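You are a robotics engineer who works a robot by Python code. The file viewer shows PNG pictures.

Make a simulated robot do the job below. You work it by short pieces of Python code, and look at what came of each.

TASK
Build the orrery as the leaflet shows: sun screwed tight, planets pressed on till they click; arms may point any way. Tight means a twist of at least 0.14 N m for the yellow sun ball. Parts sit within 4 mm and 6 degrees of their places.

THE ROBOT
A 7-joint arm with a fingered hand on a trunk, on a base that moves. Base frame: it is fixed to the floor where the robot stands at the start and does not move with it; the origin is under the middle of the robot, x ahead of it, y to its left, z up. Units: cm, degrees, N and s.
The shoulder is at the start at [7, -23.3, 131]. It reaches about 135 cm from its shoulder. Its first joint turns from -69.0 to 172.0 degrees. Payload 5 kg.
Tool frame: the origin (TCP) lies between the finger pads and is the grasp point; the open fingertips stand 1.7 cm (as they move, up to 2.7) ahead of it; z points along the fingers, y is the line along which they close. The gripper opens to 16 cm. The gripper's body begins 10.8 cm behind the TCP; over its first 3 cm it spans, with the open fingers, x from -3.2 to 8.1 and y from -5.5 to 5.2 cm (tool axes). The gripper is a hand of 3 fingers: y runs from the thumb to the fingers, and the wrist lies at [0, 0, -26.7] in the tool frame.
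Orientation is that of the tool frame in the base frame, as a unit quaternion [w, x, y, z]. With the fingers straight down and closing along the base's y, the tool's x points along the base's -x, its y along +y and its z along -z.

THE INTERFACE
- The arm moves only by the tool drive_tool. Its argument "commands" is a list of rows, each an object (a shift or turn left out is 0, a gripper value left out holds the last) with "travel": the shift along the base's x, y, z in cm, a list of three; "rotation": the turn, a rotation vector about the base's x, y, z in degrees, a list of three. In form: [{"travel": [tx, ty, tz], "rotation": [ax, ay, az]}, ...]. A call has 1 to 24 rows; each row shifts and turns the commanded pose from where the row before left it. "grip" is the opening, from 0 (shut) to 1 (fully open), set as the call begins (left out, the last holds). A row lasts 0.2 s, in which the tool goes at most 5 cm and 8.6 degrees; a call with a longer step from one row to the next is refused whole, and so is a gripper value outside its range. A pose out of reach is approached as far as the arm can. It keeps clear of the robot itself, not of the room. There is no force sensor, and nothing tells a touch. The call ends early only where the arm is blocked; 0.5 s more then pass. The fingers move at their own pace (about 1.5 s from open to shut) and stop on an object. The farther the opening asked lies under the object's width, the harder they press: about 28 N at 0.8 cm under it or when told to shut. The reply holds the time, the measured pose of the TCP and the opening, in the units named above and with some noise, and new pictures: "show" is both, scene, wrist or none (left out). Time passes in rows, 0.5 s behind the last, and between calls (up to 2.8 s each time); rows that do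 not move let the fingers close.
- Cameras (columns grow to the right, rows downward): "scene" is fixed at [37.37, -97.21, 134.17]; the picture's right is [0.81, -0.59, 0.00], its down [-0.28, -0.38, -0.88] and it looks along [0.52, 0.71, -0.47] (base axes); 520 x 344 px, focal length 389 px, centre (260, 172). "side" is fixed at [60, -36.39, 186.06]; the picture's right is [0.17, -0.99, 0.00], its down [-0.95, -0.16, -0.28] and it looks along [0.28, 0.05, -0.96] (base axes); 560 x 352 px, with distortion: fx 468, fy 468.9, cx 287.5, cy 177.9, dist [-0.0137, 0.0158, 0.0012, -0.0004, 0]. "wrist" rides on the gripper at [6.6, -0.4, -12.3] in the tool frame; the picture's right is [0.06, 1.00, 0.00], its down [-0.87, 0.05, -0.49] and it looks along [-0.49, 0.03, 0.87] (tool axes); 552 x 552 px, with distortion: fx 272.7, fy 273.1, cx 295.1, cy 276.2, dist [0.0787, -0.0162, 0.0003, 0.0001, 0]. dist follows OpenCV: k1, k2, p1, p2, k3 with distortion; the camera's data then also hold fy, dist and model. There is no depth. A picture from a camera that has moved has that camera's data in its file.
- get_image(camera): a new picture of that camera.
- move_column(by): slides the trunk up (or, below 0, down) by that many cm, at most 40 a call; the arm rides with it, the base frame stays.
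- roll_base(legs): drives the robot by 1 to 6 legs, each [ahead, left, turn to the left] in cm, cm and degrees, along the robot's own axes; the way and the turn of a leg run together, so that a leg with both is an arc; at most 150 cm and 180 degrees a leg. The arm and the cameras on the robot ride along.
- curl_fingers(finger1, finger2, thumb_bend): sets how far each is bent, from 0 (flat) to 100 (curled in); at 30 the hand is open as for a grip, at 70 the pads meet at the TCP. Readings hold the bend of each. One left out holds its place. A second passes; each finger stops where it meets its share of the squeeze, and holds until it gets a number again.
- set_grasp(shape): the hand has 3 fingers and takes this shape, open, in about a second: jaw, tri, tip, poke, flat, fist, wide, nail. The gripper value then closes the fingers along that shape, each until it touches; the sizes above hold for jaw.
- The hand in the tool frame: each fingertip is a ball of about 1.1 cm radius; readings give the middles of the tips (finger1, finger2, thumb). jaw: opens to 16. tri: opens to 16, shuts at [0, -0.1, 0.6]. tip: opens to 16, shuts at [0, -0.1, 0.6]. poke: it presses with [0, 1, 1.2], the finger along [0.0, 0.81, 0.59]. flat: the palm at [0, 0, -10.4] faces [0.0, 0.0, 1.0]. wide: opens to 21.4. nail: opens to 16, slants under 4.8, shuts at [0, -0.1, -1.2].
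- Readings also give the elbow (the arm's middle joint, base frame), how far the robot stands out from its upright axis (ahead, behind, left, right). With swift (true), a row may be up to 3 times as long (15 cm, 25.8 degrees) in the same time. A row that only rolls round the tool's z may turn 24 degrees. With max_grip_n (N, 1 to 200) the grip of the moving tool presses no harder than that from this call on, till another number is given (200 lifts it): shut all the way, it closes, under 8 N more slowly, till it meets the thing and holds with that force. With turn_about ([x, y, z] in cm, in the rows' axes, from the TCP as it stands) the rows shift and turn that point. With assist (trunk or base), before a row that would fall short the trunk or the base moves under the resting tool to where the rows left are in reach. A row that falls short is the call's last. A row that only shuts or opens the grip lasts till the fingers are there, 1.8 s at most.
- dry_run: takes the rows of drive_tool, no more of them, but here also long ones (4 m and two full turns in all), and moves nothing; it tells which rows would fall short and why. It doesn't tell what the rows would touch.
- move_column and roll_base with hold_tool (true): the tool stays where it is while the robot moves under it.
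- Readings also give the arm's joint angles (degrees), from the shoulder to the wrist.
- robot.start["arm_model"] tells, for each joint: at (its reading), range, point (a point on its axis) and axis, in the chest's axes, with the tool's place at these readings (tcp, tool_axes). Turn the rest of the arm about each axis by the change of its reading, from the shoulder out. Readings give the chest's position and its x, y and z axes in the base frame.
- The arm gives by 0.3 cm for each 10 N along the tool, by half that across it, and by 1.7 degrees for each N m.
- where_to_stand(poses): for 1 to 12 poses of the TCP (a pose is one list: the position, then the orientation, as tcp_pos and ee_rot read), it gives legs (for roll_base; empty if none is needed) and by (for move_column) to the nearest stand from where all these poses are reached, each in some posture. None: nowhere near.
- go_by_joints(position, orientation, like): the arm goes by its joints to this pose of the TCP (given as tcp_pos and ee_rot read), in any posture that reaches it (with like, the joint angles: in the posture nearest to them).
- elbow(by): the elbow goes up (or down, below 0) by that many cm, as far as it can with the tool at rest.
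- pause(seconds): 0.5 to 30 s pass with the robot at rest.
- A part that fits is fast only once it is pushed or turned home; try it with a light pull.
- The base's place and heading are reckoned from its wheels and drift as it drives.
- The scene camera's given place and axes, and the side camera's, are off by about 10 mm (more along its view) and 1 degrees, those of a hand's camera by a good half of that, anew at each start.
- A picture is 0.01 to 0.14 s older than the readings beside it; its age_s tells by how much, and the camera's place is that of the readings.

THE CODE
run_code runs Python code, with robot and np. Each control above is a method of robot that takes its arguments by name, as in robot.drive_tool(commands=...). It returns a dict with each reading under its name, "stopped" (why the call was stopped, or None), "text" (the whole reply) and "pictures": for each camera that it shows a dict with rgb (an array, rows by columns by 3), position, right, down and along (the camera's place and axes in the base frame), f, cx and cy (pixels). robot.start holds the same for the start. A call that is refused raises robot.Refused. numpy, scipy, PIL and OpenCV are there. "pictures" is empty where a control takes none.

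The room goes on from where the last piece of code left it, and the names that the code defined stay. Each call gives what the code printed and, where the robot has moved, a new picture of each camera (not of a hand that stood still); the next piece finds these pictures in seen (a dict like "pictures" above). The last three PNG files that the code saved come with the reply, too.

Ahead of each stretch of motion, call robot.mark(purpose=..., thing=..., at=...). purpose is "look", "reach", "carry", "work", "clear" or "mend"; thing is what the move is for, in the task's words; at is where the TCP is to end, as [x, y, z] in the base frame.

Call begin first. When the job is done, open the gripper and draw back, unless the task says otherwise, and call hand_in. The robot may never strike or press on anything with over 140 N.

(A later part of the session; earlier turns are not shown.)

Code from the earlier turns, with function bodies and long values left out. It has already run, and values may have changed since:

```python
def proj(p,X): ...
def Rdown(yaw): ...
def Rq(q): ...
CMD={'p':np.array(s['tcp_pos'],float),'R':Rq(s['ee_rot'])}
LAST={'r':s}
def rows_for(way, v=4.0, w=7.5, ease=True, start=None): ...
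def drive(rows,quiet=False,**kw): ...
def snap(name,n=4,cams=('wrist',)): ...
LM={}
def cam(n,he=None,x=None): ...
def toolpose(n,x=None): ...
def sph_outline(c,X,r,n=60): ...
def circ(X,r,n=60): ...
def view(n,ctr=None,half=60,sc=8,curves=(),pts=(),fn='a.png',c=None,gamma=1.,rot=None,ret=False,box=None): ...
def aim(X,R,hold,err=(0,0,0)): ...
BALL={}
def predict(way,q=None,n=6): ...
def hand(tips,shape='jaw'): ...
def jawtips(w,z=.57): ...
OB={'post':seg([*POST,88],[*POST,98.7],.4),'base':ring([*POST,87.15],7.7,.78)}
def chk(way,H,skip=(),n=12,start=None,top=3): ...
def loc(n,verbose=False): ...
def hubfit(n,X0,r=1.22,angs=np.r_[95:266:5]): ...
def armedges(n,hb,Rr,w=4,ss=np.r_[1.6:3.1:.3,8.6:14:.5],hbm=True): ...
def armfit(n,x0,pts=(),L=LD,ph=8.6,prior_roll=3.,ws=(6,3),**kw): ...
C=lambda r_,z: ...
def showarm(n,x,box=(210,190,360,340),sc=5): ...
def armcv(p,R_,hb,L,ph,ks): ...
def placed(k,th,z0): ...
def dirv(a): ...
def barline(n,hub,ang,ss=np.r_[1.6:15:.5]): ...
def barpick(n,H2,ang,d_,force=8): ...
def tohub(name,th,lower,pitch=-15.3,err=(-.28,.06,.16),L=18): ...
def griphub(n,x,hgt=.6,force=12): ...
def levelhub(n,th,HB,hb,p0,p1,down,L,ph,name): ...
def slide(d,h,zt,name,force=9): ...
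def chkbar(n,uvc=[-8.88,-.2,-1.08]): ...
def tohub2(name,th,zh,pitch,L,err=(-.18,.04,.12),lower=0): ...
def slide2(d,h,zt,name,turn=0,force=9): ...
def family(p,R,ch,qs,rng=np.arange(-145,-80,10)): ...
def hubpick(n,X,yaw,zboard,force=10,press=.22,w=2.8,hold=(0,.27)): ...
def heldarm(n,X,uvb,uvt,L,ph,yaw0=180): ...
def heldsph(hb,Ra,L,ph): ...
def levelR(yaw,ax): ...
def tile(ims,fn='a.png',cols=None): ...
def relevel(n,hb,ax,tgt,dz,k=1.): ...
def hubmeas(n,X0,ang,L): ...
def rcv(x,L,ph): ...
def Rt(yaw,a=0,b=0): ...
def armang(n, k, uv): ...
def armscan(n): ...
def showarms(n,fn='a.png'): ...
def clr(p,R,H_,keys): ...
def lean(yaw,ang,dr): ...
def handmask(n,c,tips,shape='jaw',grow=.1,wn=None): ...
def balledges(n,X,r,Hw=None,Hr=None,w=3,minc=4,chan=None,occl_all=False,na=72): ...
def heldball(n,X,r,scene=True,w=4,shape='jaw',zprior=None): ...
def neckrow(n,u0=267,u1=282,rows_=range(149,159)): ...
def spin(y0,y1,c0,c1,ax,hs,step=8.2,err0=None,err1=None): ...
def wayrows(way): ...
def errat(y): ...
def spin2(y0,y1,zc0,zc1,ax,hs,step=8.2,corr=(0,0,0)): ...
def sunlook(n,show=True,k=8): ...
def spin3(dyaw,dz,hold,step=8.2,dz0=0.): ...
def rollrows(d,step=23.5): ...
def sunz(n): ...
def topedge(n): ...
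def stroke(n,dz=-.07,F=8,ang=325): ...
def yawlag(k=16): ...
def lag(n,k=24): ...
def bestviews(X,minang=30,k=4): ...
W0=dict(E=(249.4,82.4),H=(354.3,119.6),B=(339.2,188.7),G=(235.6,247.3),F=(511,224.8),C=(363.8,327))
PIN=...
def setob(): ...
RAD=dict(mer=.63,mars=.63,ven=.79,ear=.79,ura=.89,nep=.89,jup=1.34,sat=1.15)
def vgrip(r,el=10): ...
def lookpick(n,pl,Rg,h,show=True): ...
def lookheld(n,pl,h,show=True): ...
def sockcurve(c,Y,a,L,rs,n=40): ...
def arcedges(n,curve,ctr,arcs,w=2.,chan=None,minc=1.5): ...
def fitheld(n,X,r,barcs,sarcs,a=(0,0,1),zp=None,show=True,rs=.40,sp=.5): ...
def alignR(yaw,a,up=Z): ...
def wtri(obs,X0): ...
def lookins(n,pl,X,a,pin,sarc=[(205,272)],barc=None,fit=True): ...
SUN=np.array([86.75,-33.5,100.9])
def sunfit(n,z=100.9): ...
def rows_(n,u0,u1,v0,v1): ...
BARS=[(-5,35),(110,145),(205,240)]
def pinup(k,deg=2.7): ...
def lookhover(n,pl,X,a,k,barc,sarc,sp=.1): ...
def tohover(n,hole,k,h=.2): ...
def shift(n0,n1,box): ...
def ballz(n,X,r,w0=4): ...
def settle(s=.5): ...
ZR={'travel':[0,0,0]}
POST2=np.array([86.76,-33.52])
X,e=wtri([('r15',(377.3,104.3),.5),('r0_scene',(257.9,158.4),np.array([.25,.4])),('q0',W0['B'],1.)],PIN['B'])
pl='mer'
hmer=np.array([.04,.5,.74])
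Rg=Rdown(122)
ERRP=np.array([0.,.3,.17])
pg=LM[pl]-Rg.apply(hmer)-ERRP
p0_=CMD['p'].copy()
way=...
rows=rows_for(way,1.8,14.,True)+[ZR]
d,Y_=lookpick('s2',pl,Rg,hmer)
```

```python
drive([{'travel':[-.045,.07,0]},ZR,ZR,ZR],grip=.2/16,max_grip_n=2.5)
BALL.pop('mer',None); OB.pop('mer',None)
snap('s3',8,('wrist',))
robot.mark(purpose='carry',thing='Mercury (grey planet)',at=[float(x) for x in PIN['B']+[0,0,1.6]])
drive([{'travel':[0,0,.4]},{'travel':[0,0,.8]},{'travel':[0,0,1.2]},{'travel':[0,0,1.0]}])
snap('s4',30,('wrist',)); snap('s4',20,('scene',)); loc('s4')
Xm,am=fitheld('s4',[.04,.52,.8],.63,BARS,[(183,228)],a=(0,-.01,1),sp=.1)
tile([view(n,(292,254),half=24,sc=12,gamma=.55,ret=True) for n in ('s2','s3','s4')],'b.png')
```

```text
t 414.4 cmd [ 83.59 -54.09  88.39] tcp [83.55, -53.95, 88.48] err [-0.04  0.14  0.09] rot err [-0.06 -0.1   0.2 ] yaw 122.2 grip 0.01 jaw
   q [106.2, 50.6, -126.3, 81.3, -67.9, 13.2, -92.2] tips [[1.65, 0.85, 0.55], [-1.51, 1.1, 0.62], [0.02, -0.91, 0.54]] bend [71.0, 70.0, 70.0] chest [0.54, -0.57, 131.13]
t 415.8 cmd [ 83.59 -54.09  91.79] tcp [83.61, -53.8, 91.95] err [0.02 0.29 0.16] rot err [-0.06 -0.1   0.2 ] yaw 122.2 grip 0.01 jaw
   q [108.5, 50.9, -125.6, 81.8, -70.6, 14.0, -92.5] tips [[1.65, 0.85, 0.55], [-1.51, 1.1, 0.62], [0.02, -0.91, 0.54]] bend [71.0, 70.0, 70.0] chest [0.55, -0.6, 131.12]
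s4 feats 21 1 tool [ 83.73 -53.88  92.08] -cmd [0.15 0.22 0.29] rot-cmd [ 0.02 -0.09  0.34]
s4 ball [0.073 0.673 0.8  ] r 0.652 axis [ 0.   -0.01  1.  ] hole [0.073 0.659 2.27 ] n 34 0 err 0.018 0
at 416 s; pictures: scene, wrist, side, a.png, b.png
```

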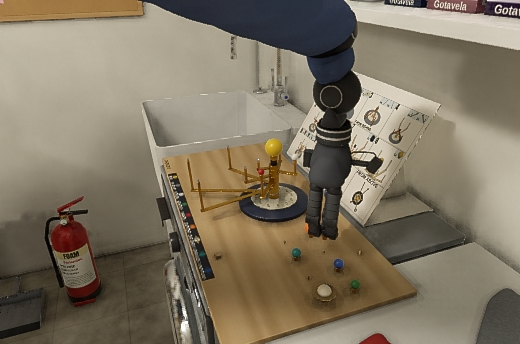

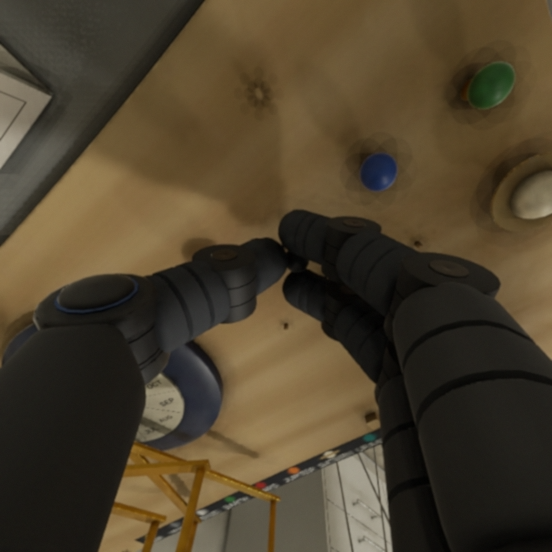

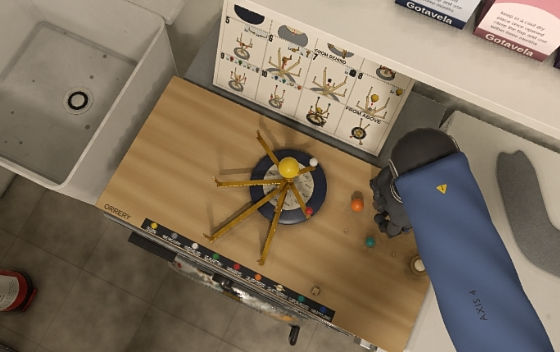

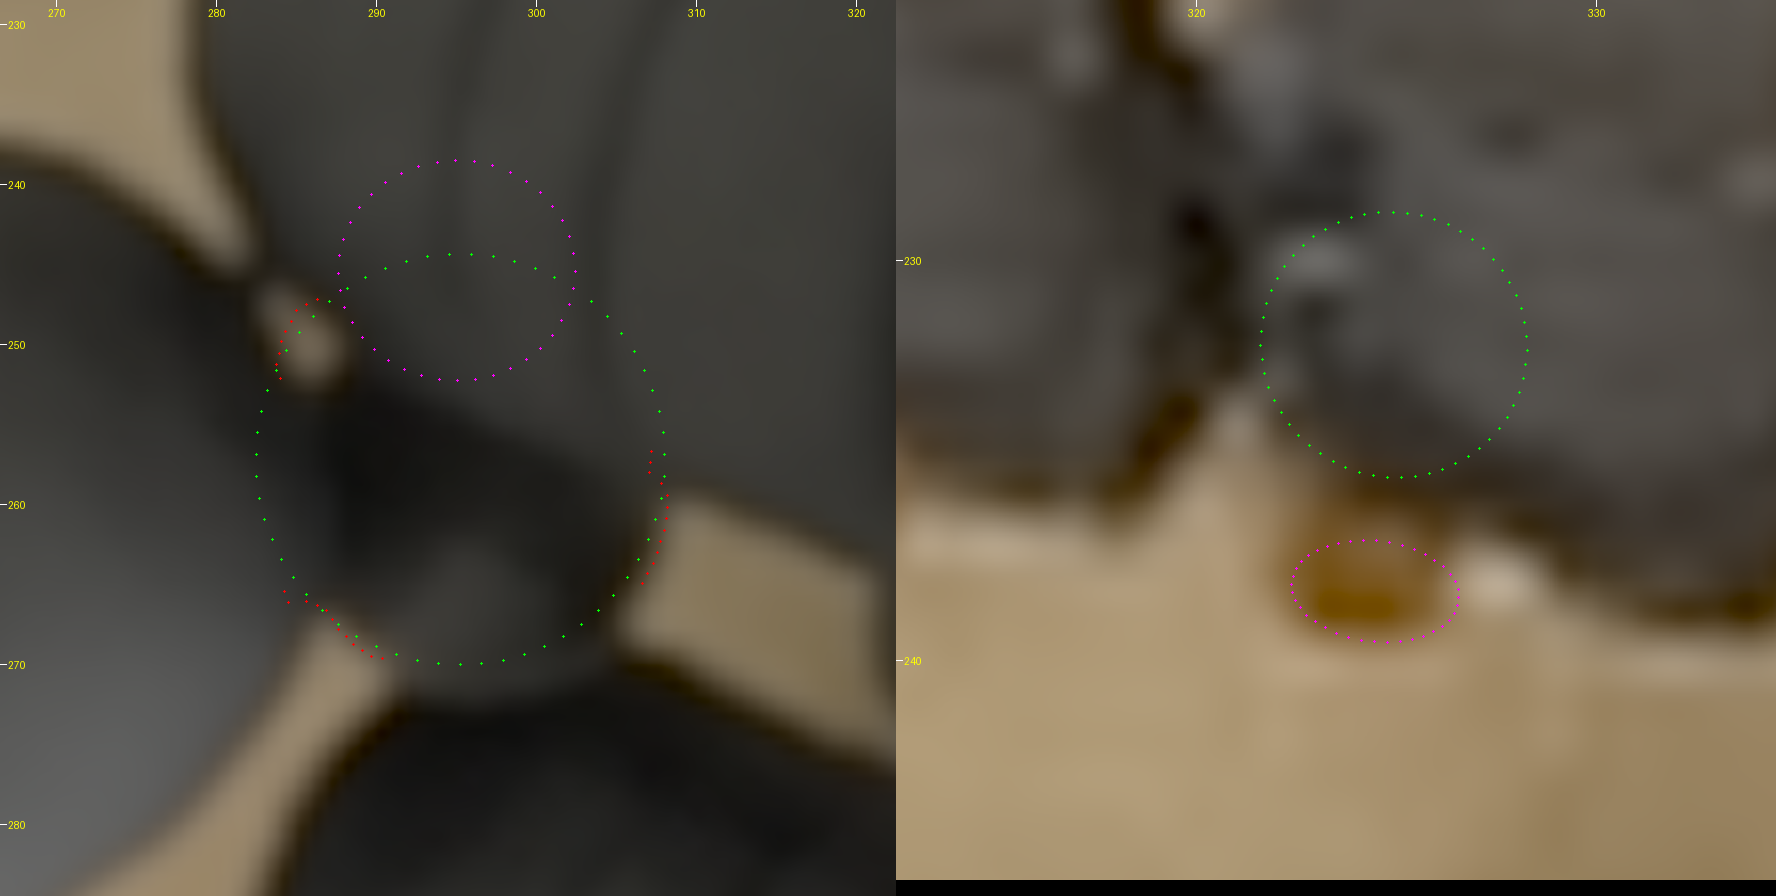

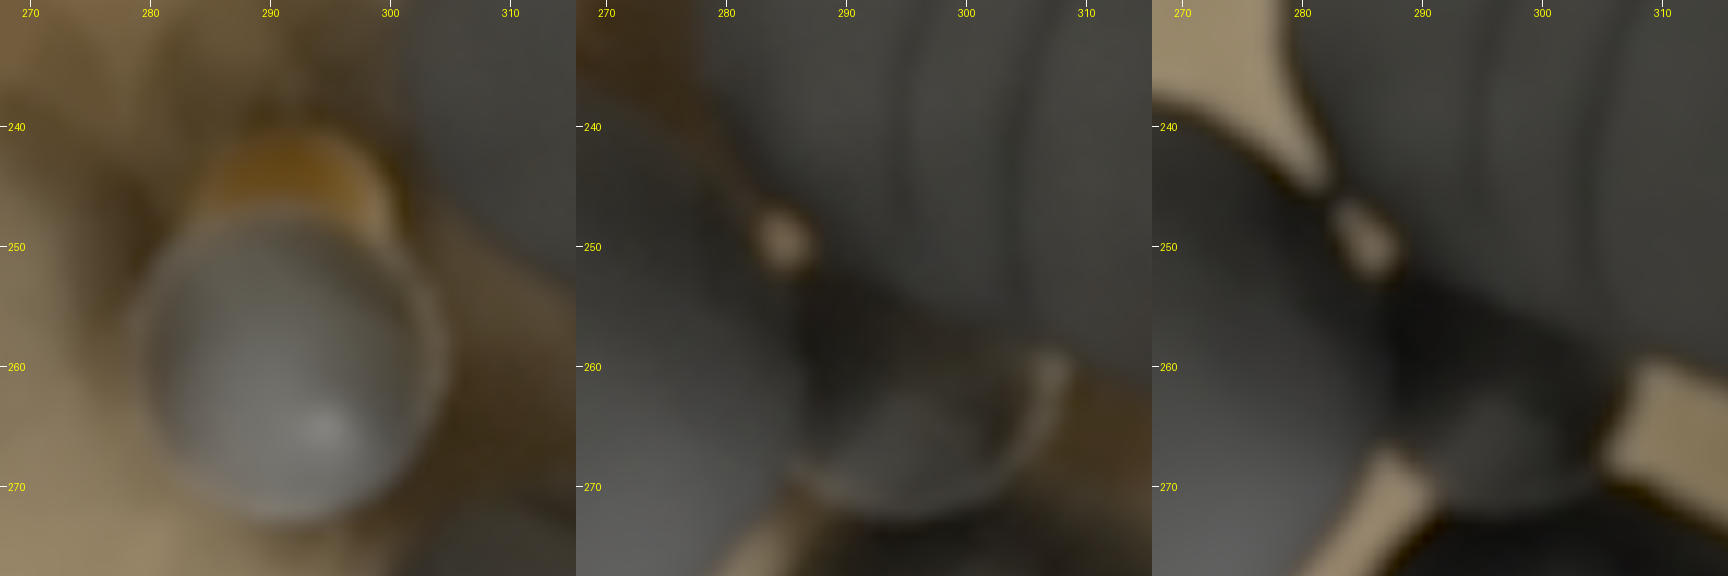

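```python
Xm=np.array([.0,.72,.8]); am=np.array([.02,-.115,.993]); holem=Xm+am*1.47
Hc=hand(LAST['r']['fingertips'])
for tl in (3,6,8):
  for yaw in (115,120,125,130,135):
    R=alignR(yaw,am,pinup('B',tl)); print(tl,yaw,[(round(float(v),2),k) for dz in (.15,-.15,-.8) for v,k in [clr(PIN['B']+[0,0,dz]-R.apply(holem),R,Hc,['sun','neck','risH','post','armH'])]])
```

```text
3 115 [(-0.42, 'sun'), (-0.44, 'sun'), (-0.46, 'sun')]
3 120 [(-0.43, 'sun'), (-0.35, 'sun'), (-0.23, 'sun')]
3 125 [(-0.55, 'sun'), (-0.47, 'sun'), (-0.19, 'sun')]
3 130 [(-0.66, 'sun'), (-0.57, 'sun'), (-0.29, 'sun')]
3 135 [(-0.75, 'sun'), (-0.67, 'sun'), (-0.4, 'sun')]
6 115 [(-0.31, 'sun'), (-0.33, 'sun'), (-0.34, 'sun')]
6 120 [(-0.35, 'sun'), (-0.28, 'sun'), (-0.12, 'sun')]
6 125 [(-0.47, 'sun'), (-0.4, 'sun'), (-0.15, 'sun')]
6 130 [(-0.58, 'sun'), (-0.51, 'sun'), (-0.25, 'sun')]
6 135 [(-0.68, 'sun'), (-0.6, 'sun'), (-0.34, 'sun')]
8 115 [(-0.23, 'sun'), (-0.25, 'sun'), (-0.27, 'sun')]
8 120 [(-0.3, 'sun'), (-0.24, 'sun'), (-0.04, 'sun')]
8 125 [(-0.42, 'sun'), (-0.36, 'sun'), (-0.12, 'sun')]
8 130 [(-0.53, 'sun'), (-0.46, 'sun'), (-0.22, 'sun')]
8 135 [(-0.63, 'sun'), (-0.56, 'sun'), (-0.3, 'sun')]
at 416 s; pictures: none, as the robot has not moved
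```

```python
def hand2(tips):
    S=[]
    for i,t in enumerate(np.array(tips,float)):
        sg=-1 if i==2 else 1; a=sg*t[1]
        if i==2: d=(np.interp(a,[.5,2.9,6.8,9.2],[1.9,4,6.8,8.4]),-1.95); m=(np.interp(a,[.5,2.9,9.2],[4.45,5.8,7.5]),-5.6)
        else: d=(np.interp(a,[.55,2.75,6.6,9],[2.53,4.45,7.4,8.3]),np.interp(a,[.55,2.75,6.6],[-1.2,-1.6,-2.26])); m=(np.interp(a,[.55,2.75,9],[4.34,5.66,7.5]),-5.4)
        ch=[t,np.array([t[0],sg*d[0],d[1]]),np.array([t[0],sg*m[0],m[1]])]; rs=(1.12,1.3,1.6) if i==2 else (1.08,1.17,1.25)
        for j in range(2):
            for u in np.linspace(0,1,11)[:-1]: S.append([*(ch[j]+u*(ch[j+1]-ch[j])),rs[j]+u*(rs[j+1]-rs[j])])
    return np.array(S)
tips=[[1.53,.85,.57],[-1.5,1.1,.6],[0,-.93,.52]]; H2=hand2(tips)
p,R_=toolpose('s4'); c=cam('s4'); cs=cam('s4_scene')
tile([view('s4',box=(150,190,420,350),sc=4,gamma=.55,ret=True,curves=[np.concatenate([sph_outline(c,p+R_.apply(s_[:3]),s_[3],30) for s_ in H2[::5]])]),view('s4_scene',box=(295,190,355,250),sc=11,gamma=.6,ret=True,curves=[np.concatenate([sph_outline(cs,p+R_.apply(s_[:3]),s_[3],24) for s_ in H2[::5]])])])
OB['sun']=np.array([[86.75,-33.52,100.9,2.0]])
def sunclr(p,R,H):
    d=np.linalg.norm(p+R.apply(H[:,:3])-OB['sun'][0,:3],axis=1)-H[:,3]-2; i=d.argmin(); return round(float(d[i]),2),int(i)
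for tl in (3,7,10):
  for yaw in (-5,0,5,10,15,105,110,115,120,125):
    R=alignR(yaw,am,pinup('B',tl)); print(tl,yaw,[sunclr(PIN['B']+[0,0,dz]-R.apply(holem),R,H2) for dz in (.1,-.2,-.8)])
```

```text
3 -5 [(-0.43, 20), (-0.36, 20), (-0.11, 20)]
3 0 [(-0.32, 20), (-0.25, 20), (-0.01, 20)]
3 5 [(-0.21, 20), (-0.13, 20), (0.1, 20)]
3 10 [(-0.12, 43), (-0.12, 44), (-0.09, 46)]
3 15 [(-0.32, 44), (-0.33, 45), (-0.32, 47)]
3 105 [(-0.71, 45), (-0.76, 46), (-0.81, 48)]
3 110 [(-0.5, 44), (-0.54, 45), (-0.57, 47)]
3 115 [(-0.3, 44), (-0.32, 45), (-0.32, 47)]
3 120 [(-0.33, 0), (-0.25, 0), (-0.09, 46)]
3 125 [(-0.44, 0), (-0.36, 0), (-0.1, 0)]
7 -5 [(-0.33, 20), (-0.26, 20), (-0.04, 20)]
7 0 [(-0.22, 20), (-0.15, 20), (0.06, 20)]
7 5 [(-0.1, 20), (-0.04, 20), (0.17, 20)]
7 10 [(0.02, 43), (0.02, 44), (0.06, 45)]
7 15 [(-0.17, 43), (-0.18, 44), (-0.17, 46)]
7 105 [(-0.54, 44), (-0.59, 45), (-0.65, 47)]
7 110 [(-0.35, 44), (-0.38, 45), (-0.4, 47)]
7 115 [(-0.15, 43), (-0.17, 44), (-0.17, 46)]
7 120 [(-0.24, 0), (-0.16, 0), (0.06, 46)]
7 125 [(-0.34, 0), (-0.27, 0), (-0.04, 0)]
10 -5 [(-0.25, 20), (-0.19, 20), (0.02, 20)]
10 0 [(-0.14, 20), (-0.08, 20), (0.12, 20)]
10 5 [(-0.02, 20), (0.04, 20), (0.24, 20)]
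10 10 [(0.1, 20), (0.13, 43), (0.17, 45)]
10 15 [(-0.06, 43), (-0.07, 44), (-0.05, 46)]
10 105 [(-0.42, 44), (-0.46, 45), (-0.51, 47)]
10 110 [(-0.23, 44), (-0.25, 44), (-0.27, 46)]
10 115 [(-0.05, 43), (-0.05, 44), (-0.04, 46)]
10 120 [(-0.16, 0), (-0.09, 0), (0.12, 0)]
10 125 [(-0.26, 0), (-0.2, 0), (0.02, 0)]
at 416 s; pictures: a.png
```

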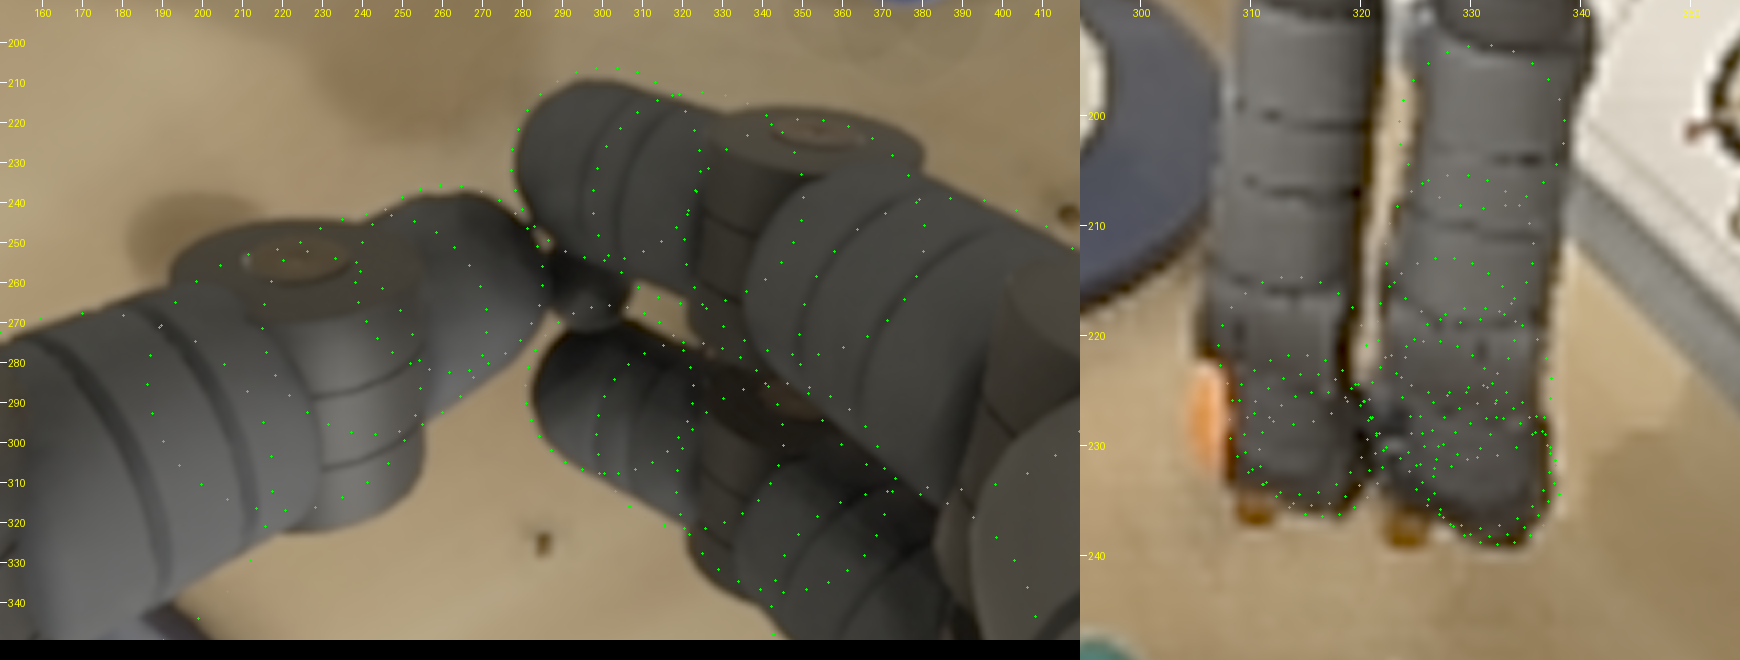

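```python
for yaw in (7,8,9,10):
    for tl,dz in ((10,.9),(10,.5),(10,.1),(9,-.2),(6,-.55),(5,-.8)):
        R=alignR(yaw,am,pinup('B',tl)); print((yaw,tl,dz),sunclr(PIN['B']+[0,0,dz]-R.apply(holem),R,H2),end=' ')
    print()
Rp=alignR(8.5,am,pinup('B',10)); ERB=np.array([-.05,.17,.2]); out=dirv(154)
offh=dirv(98.5)*.95+out*.2
ph=aim(PIN['B']+[0,0,2.0]+offh,Rp,holem,ERB)
app=[PIN['B']+[0,0,2.]+offh,PIN['B']+[0,0,1.5]+out*.45,PIN['B']+[0,0,.7]+out*.35,PIN['B']+[0,0,.25]+out*.15,PIN['B']+[0,0,.12]]
for a_,b_ in zip(app,app[1:]): print([sunclr(a_+(b_-a_)*t-Rp.apply(holem),Rp,H2)[0] for t in (0,.25,.5,.75,1)])
way=[(np.array([82.3,-51.5,99.5]),Rdown(95)),(np.array([80.5,-43.,104.6]),Rdown(55)),(np.array([80.6,-35.,105.]),alignR(22,am,pinup('B',6))),(ph+[-.8,-.2,1.3],Rp),(ph,Rp)]
chk(way,Hc); predict(way); print(ph, np.degrees(Rp.apply([0,0,-1])[:2]))
```

```text
(7, 10, 0.9) (0.01, 20) (7, 10, 0.5) (-0.0, 20) (7, 10, 0.1) (0.03, 20) (7, 9, -0.2) (0.06, 20) (7, 6, -0.55) (0.1, 20) (7, 5, -0.8) (0.12, 45) 
(8, 10, 0.9) (0.04, 20) (8, 10, 0.5) (0.02, 20) (8, 10, 0.1) (0.05, 20) (8, 9, -0.2) (0.09, 20) (8, 6, -0.55) (0.09, 45) (8, 5, -0.8) (0.08, 46) 
(9, 10, 0.9) (0.06, 20) (9, 10, 0.5) (0.05, 20) (9, 10, 0.1) (0.08, 20) (9, 9, -0.2) (0.11, 20) (9, 6, -0.55) (0.05, 45) (9, 5, -0.8) (0.03, 46) 
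(10, 10, 0.9) (0.09, 20) (10, 10, 0.5) (0.07, 20) (10, 10, 0.1) (0.1, 20) (10, 9, -0.2) (0.09, 43) (10, 6, -0.55) (0.0, 45) (10, 5, -0.8) (-0.02, 46) 
[0.83, 0.76, 0.7, 0.66, 0.58]
[0.58, 0.51, 0.45, 0.4, 0.36]
[0.36, 0.31, 0.27, 0.23, 0.19]
[0.19, 0.16, 0.12, 0.09, 0.06]
 -> [ 82.3 -51.5  99.5] [('jup', 3.19), ('nep', 3.74), ('ura', 3.76)]
 -> [ 80.5 -43.  104.6] [('mars', 3.74), ('risE', 5.15), ('sun', 7.24)]
 -> [ 80.6 -35.  105. ] [('sun', 3.21), ('mars', 3.25), ('risE', 4.82)]
 -> [ 82.2 -31.9 103.8] [('sun', 1.79), ('risB', 3.67), ('risH', 3.75)]
 -> [ 83.  -31.7 102.5] [('sun', 0.62), ('risB', 2.24), ('neck', 2.73)]
[ 82.3 -51.5  99.5] 95 q [ 112.   52. -121.   86.  -78.   14.  -64.] err 0.0 shelf 5.1
[ 80.5 -43.  104.6] 55 q [ 113.   50. -115.   93.  -83.   14.  -15.] err 0.0 shelf 6.5
[ 80.6 -35.  105. ] 22 q [ 110.   50. -109.   98.  -79.   12.   26.] err 0.0 shelf 10.4
[ 82.2 -31.9 103.8] 9 q [ 108.   48. -107.  101.  -77.    6.   44.] err 0.0 shelf 13.6
[ 83.  -31.7 102.5] 9 q [ 107.   47. -108.  100.  -76.    5.   43.] err 0.0 shelf 14.4
[ 82.977 -31.726 102.463] [-9.059 -2.413]
at 416 s; pictures: none, as the robot has not moved
```

```python
drive(rows_for(way,3.,8.,True)+[ZR])
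snap('s5',16,('wrist',)); snap('s5',24,('scene',)); loc('s5')
def showins(n,pl,X,a,k,hw_=28,hs_=12):
    r=RAD[pl]; L=r+.84; p,R_=toolpose(n); Y=p+R_.apply(X); A=R_.apply(a); c=cam(n); cs=cam(n+'_scene'); pin=PIN[k]; hw=Y+A*L
    print('model pin wrist',proj(c,pin)[0].round(2),'scene',proj(cs,pin)[0].round(2),'hole scene',proj(cs,hw)[0].round(2),'pin-hole',(pin-hw).round(3))
    cv=lambda c:[sph_outline(c,Y,r),sockcurve(c,Y,A,L,.4),circ(pin,.13,12),circ(pin-pinup(k)*.62,.27,20)]
    tile([view(n,(proj(c,pin)[0]+proj(c,Y)[0])/2,half=hw_,sc=448/hw_,gamma=.6,ret=True,curves=cv(c)),view(n+'_scene',(pin+hw)/2,half=hs_,sc=456/hs_,gamma=.6,ret=True,curves=cv(cs))])
    return pin-hw
showins('s5',pl,Xm,am,'B',32)
print(ballz('s5',SUN,2.)); view('s5',PIN['H'],half=20,sc=16,curves=[circ(PIN['H'],.13,12)],fn='b.png',gamma=.7)
```

```text
t 419.8 cmd [ 82.98 -31.73 102.46] tcp [82.85, -31.53, 102.81] err [-0.13  0.2   0.35] rot err [-0.13  0.07  0.4 ] yaw 9.4 grip 0.01 jaw
   q [114.4, 45.6, -117.3, 100.9, -70.2, 8.4, 45.1] tips [[1.65, 0.85, 0.55], [-1.51, 1.1, 0.62], [0.02, -0.91, 0.54]] bend [71.0, 70.0, 70.0] chest [0.66, -0.62, 130.83]
s5 feats 52 1 tool [ 82.85 -31.54 102.88] -cmd [-0.12  0.19  0.42] rot-cmd [-0.01 -0.02  0.27]
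model pin wrist [274.84 228.61] scene [257.8 158.5] hole scene [253.51 148.44] pin-hole [ 0.396 -1.043 -2.218]
(array([ 86.598, -33.612, 100.9  ]), np.float64(2.134), 20)
at 420 s; pictures: scene, wrist, side, a.png, b.png
```

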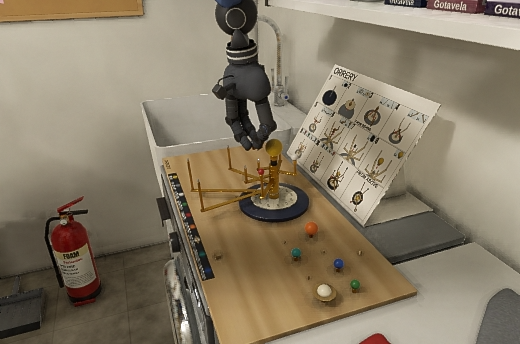

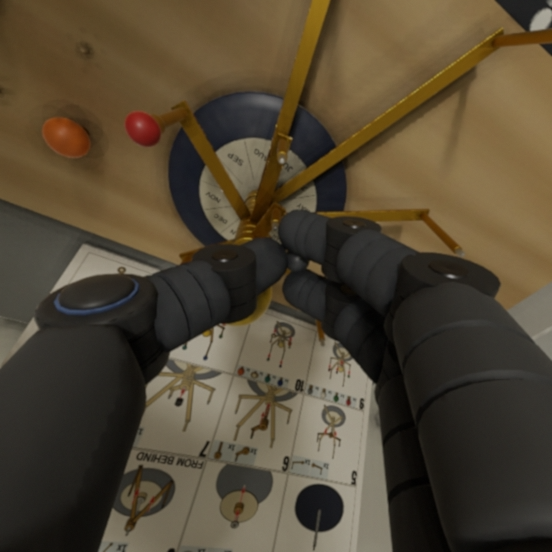

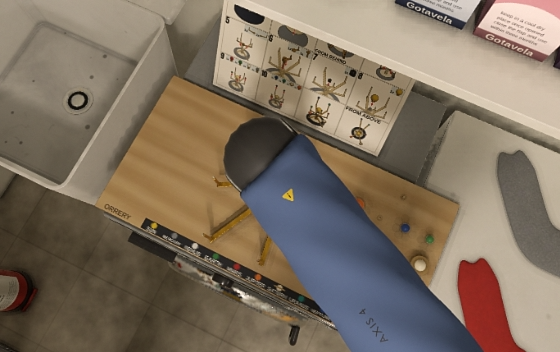

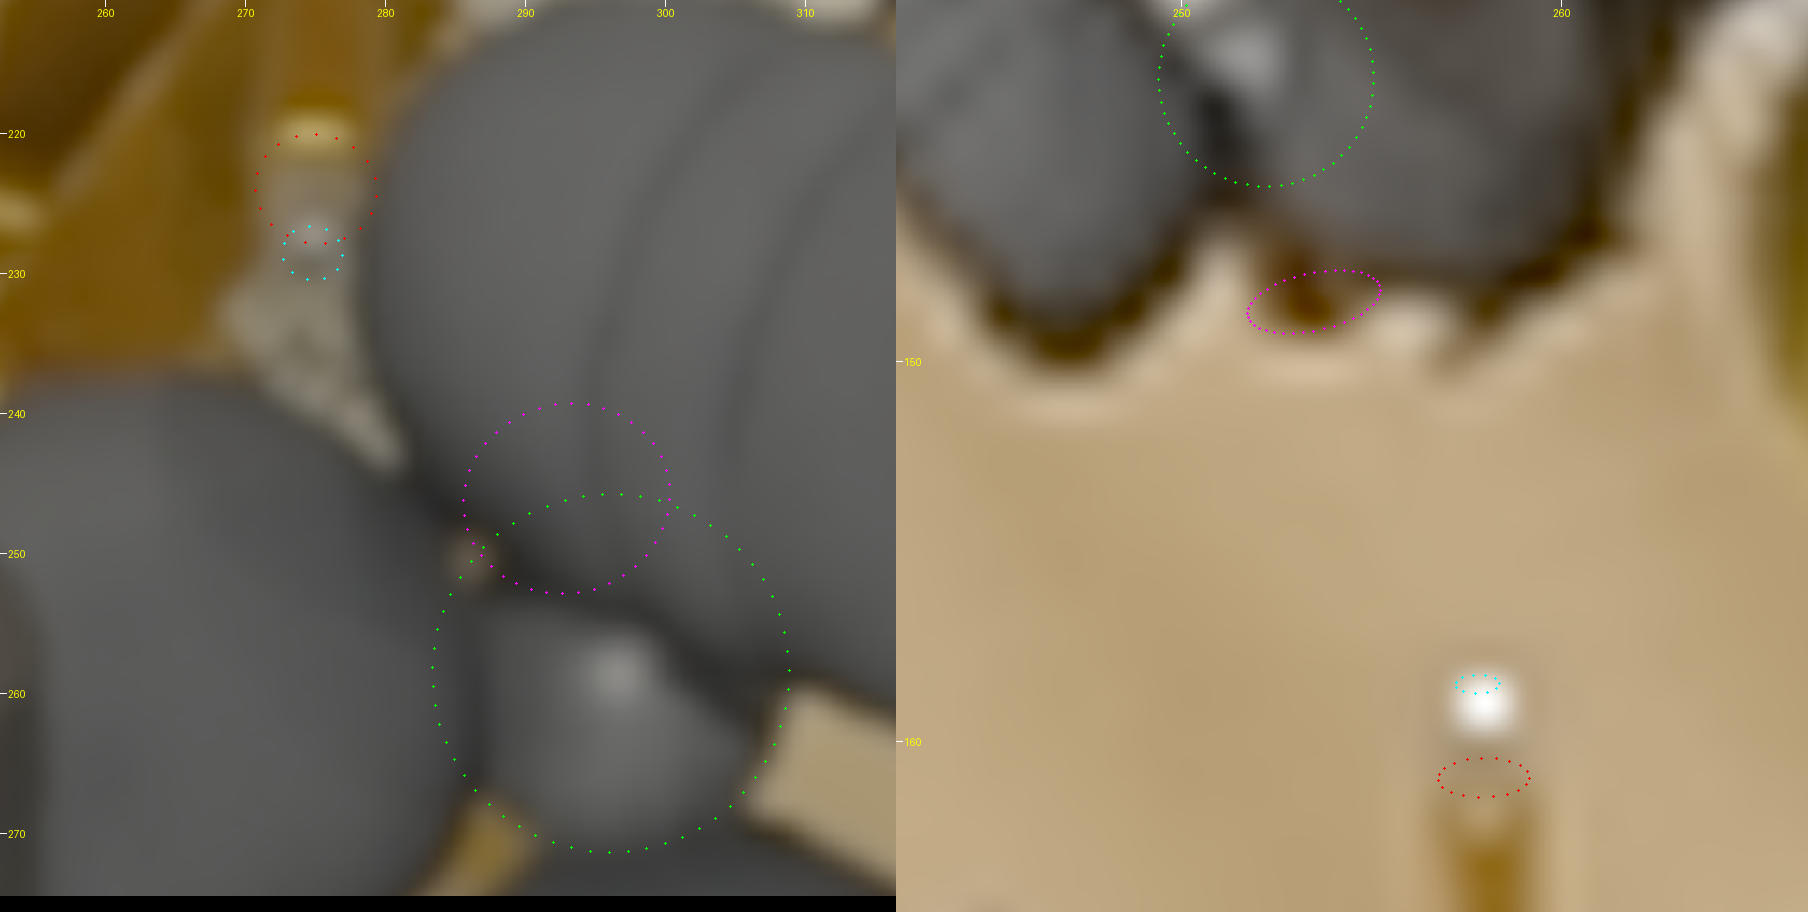

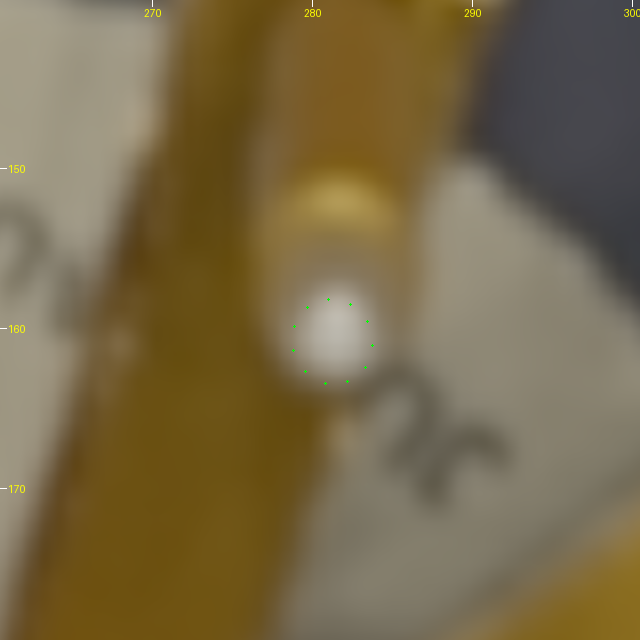

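```python
p,R_=toolpose('s5'); hw=p+R_.apply(holem); cor=np.array([-.04,0,0])
pts=[app[1],app[2],PIN['B']+[0,0,.35]+out*.12,PIN['B']+[0,0,.2]+out*.06]
drive(wayrows([(CMD['p']+q+cor-hw,CMD['R']) for q in pts])+[ZR,ZR])
def lk(n,pl,X,a,k,**kw):
    snap(n,12,('wrist',)); snap(n,24,('scene',)); loc(n); return showins(n,pl,X,a,k,**kw)
d=lk('s6',pl,Xm,am,'B')
view('s6',PIN['H'],half=20,sc=16,curves=[circ(PIN['H'],.13,12)],fn='b.png',gamma=.7); print(proj(cam('s6'),PIN['H']))
p,R_=toolpose('s6'); print(sunclr(p,R_,H2),'sun shift',shift('s5_scene','s6_scene',(268,150,284,168)))
```

```text
t 421.0 cmd [ 83.28 -32.74 100.44] tcp [83.18, -32.54, 100.64] err [-0.1  0.2  0.2] rot err [-0.13  0.07  0.4 ] yaw 9.4 grip 0.01 jaw
   q [112.8, 46.1, -117.7, 100.3, -69.1, 7.3, 43.9] tips [[1.65, 0.85, 0.55], [-1.51, 1.1, 0.62], [0.02, -0.91, 0.54]] bend [71.0, 70.0, 70.0] chest [0.68, -0.64, 130.83]
s6 feats 55 1 tool [ 83.17 -32.51 100.72] -cmd [-0.11  0.24  0.28] rot-cmd [-0.01 -0.02  0.28]
model pin wrist [291.3  246.53] scene [257.8  158.51] hole scene [257.32 158.24] pin-hole [ 0.076 -0.079 -0.059]
[[301.674 173.035]]
(0.19, 20) sun shift [-0.    0.04]
at 421 s; pictures: scene, wrist, side, a.png, b.png
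```

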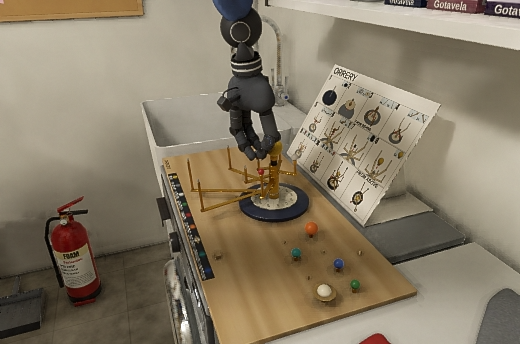

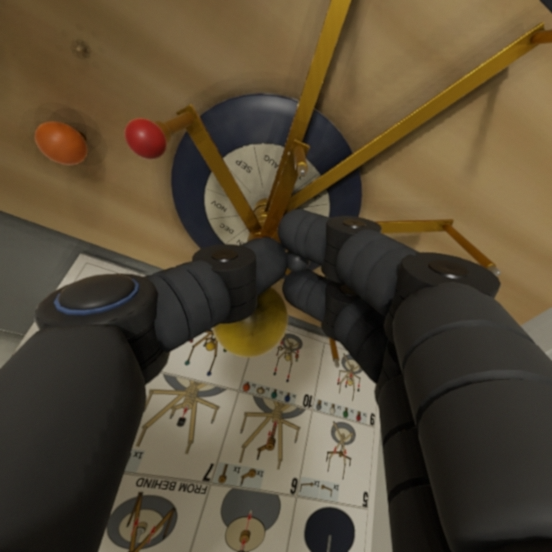

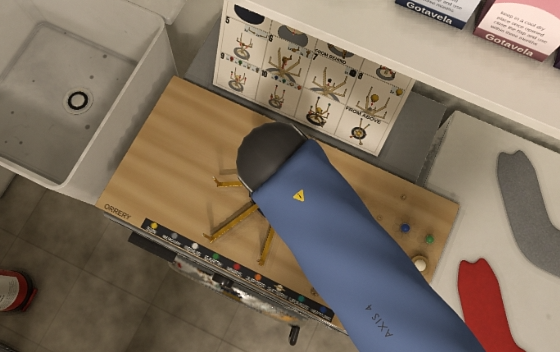

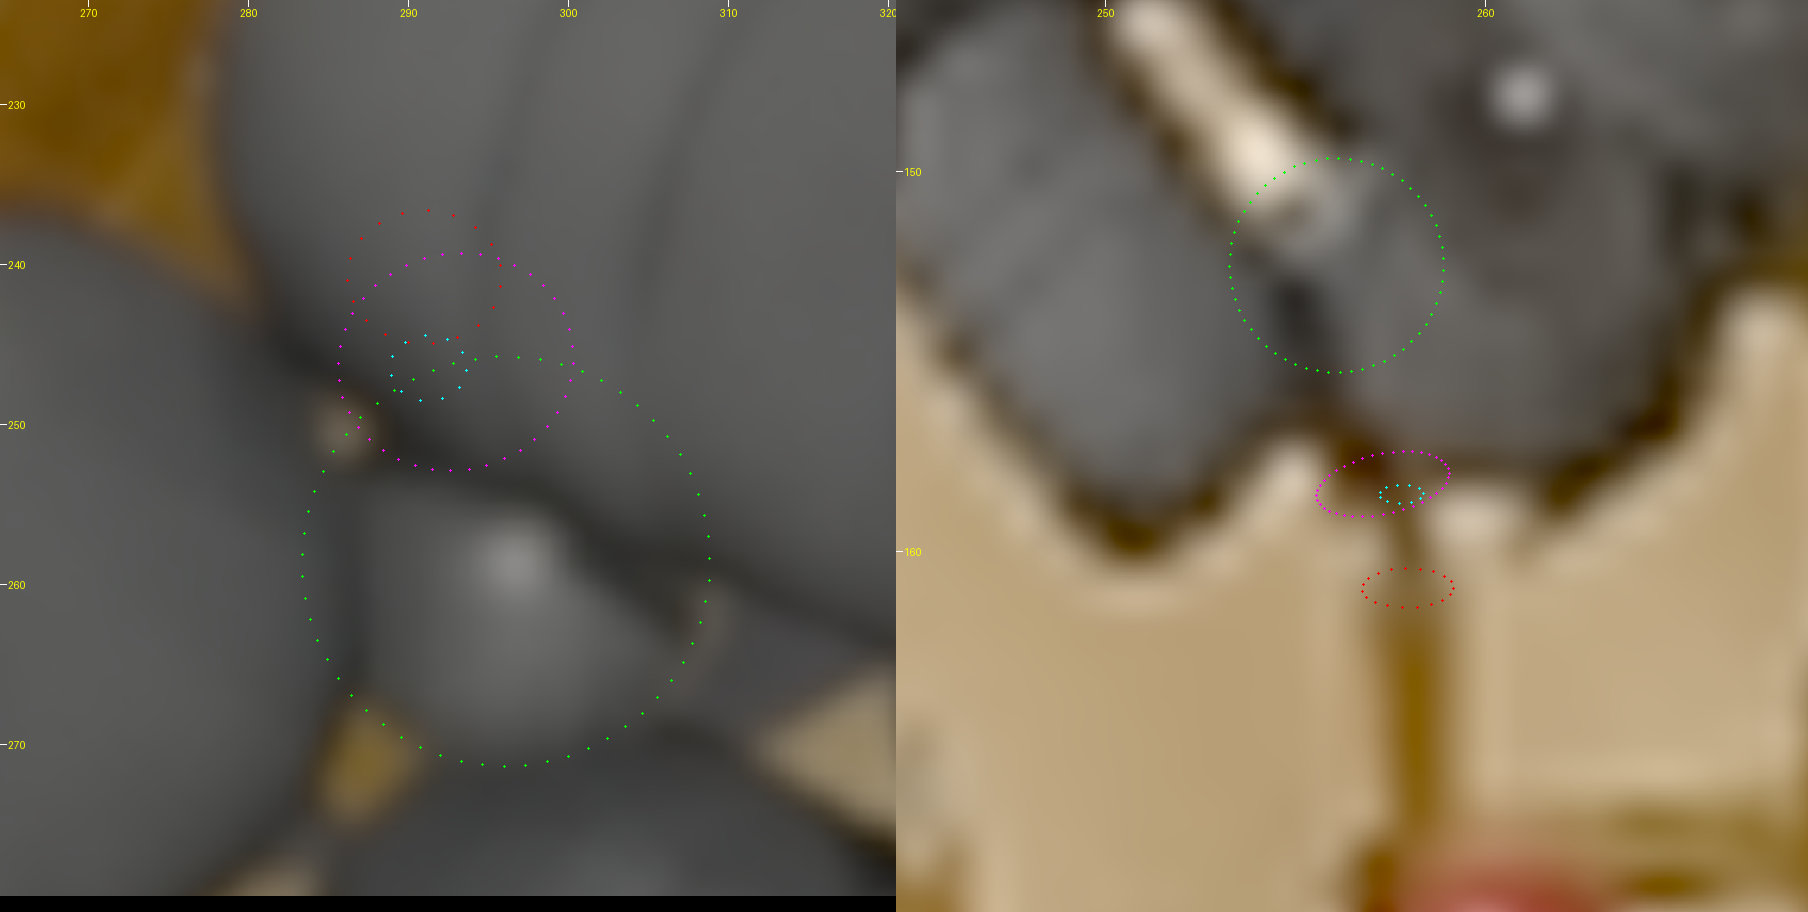

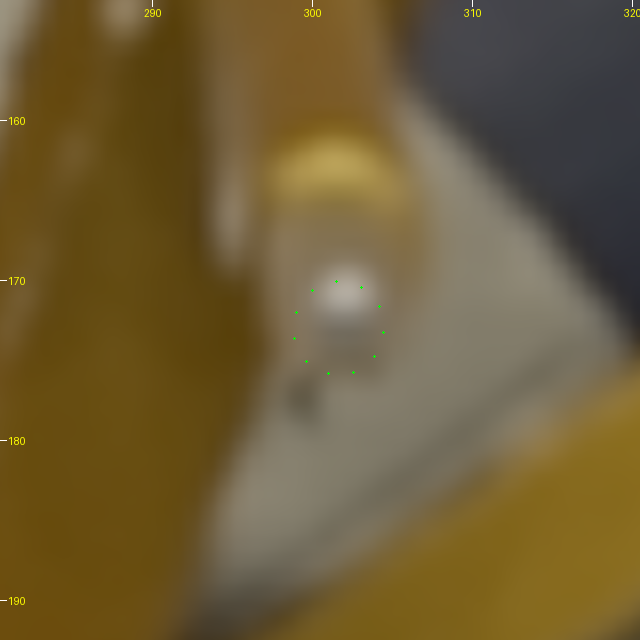

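```python
drive([{'travel':[.055,-.08,0]},{'travel':[0,0,-.15]},{'travel':[0,0,-.17]},ZR,ZR])
d=lk('s7',pl,Xm,am,'B')
p,R_=toolpose('s7'); print(sunclr(p,R_,H2),'stack shift',shift('s6_scene','s7_scene',(268,158,284,168)),'B riser',shift('s6_scene','s7_scene',(254,162,263,167)),'hand',shift('s6_scene','s7_scene',(232,135,250,158)))
rows_('s6',253,263,156,166); rows_('s7',253,263,156,166)
tile([view(n+'_scene',box=(246,148,282,176),sc=17,gamma=.8,ret=True) for n in ('s5','s6','s7')],'b.png')
```

```text
t 422.1 cmd [ 83.33 -32.82 100.12] tcp [83.21, -32.67, 100.33] err [-0.12  0.15  0.21] rot err [-0.13  0.07  0.4 ] yaw 9.4 grip 0.01 jaw
   q [112.5, 46.2, -117.7, 100.1, -69.0, 7.1, 43.7] tips [[1.65, 0.85, 0.55], [-1.51, 1.1, 0.62], [0.02, -0.91, 0.54]] bend [71.0, 70.0, 70.0] chest [0.69, -0.64, 130.83]
s7 feats 56 1 tool [ 83.24 -32.64 100.43] -cmd [-0.09  0.18  0.31] rot-cmd [-0.01 -0.04  0.3 ]
model pin wrist [294.01 248.81] scene [257.8  158.51] hole scene [257.94 159.52] pin-hole [0.004 0.056 0.23 ]
(0.1, 20) stack shift [0.   0.01] B riser [0.03 0.03] hand [0.06 0.43]
s6 [253, 254, 255, 256, 257, 258, 259, 260, 261, 262]
156 [40 29 14 12 41 46 45 40 39 30] [ 5  9 14 17 14 10  9  9  9  9]
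157 [32 16 27  5  8 32 35 33 34 26] [11 21 30 32 27 21 18 15 13 13]
158 [ 14  50 128  22   0  16  21  24  20   1] [24 39 49 49 33 37 34 31 26 25]
159 [ 19 102  98  49  31  16 102 116  57  12] [43 57 64 60 52 48 49 49 45 44]
160 [96 84 82 89 77 14 77 96 58 88] [61 69 71 66 57 53 57 62 61 62]
161 [80 74 75 84 54 22 51 90 87 89] [73 75 74 70 63 60 64 69 71 72]
162 [73 73 75 83 39 10 36 88 84 85] [76 77 76 74 72 71 72 74 74 75]
163 [72 72 74 81 42  1 29 85 83 83] [77 77 76 77 80 80 79 77 75 75]
164 [72 72 73 77 50  1 28 86 83 83] [77 76 77 78 82 84 83 78 75 75]
165 [71 72 73 75 54  1 29 86 84 84] [77 76 76 78 82 85 84 78 75 74]
s7 [253, 254, 255, 256, 257, 258, 259, 260, 261, 262]
156 [44 38 27 11 38 53 50 46 46 44] [2 3 4 5 7 6 6 6 7 7]
157 [43 35 22  9 20 47 45 43 42 40] [ 3  4  8 13 15 12  9  8  7  8]
158 [39 26 14 13 10 21 34 34 36 32] [ 5 10 18 27 30 26 20 16 13 11]
159 [27 12 42 61  9 10 18 23 25 19] [12 22 34 44 45 42 38 33 27 22]
160 [  7  36 104  68   8   9  65 120 106  42] [28 41 53 57 56 54 54 54 48 41]
161 [47 93 84 88 62 31 60 98 80 44] [50 60 67 67 63 61 63 66 63 59]
162 [88 79 73 80 41 11 18 92 88 91] [68 72 73 73 71 69 69 71 71 70]
163 [73 72 71 78 43  6 13 94 84 86] [75 76 75 75 75 74 73 73 74 74]
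164 [72 71 71 76 51  5 11 93 82 83] [77 76 76 76 77 77 74 73 74 75]
165 [72 71 73 76 57  4 12 94 85 85] [76 76 76 76 77 77 75 74 74 75]
at 422 s; pictures: scene, wrist, side, a.png, b.png
```

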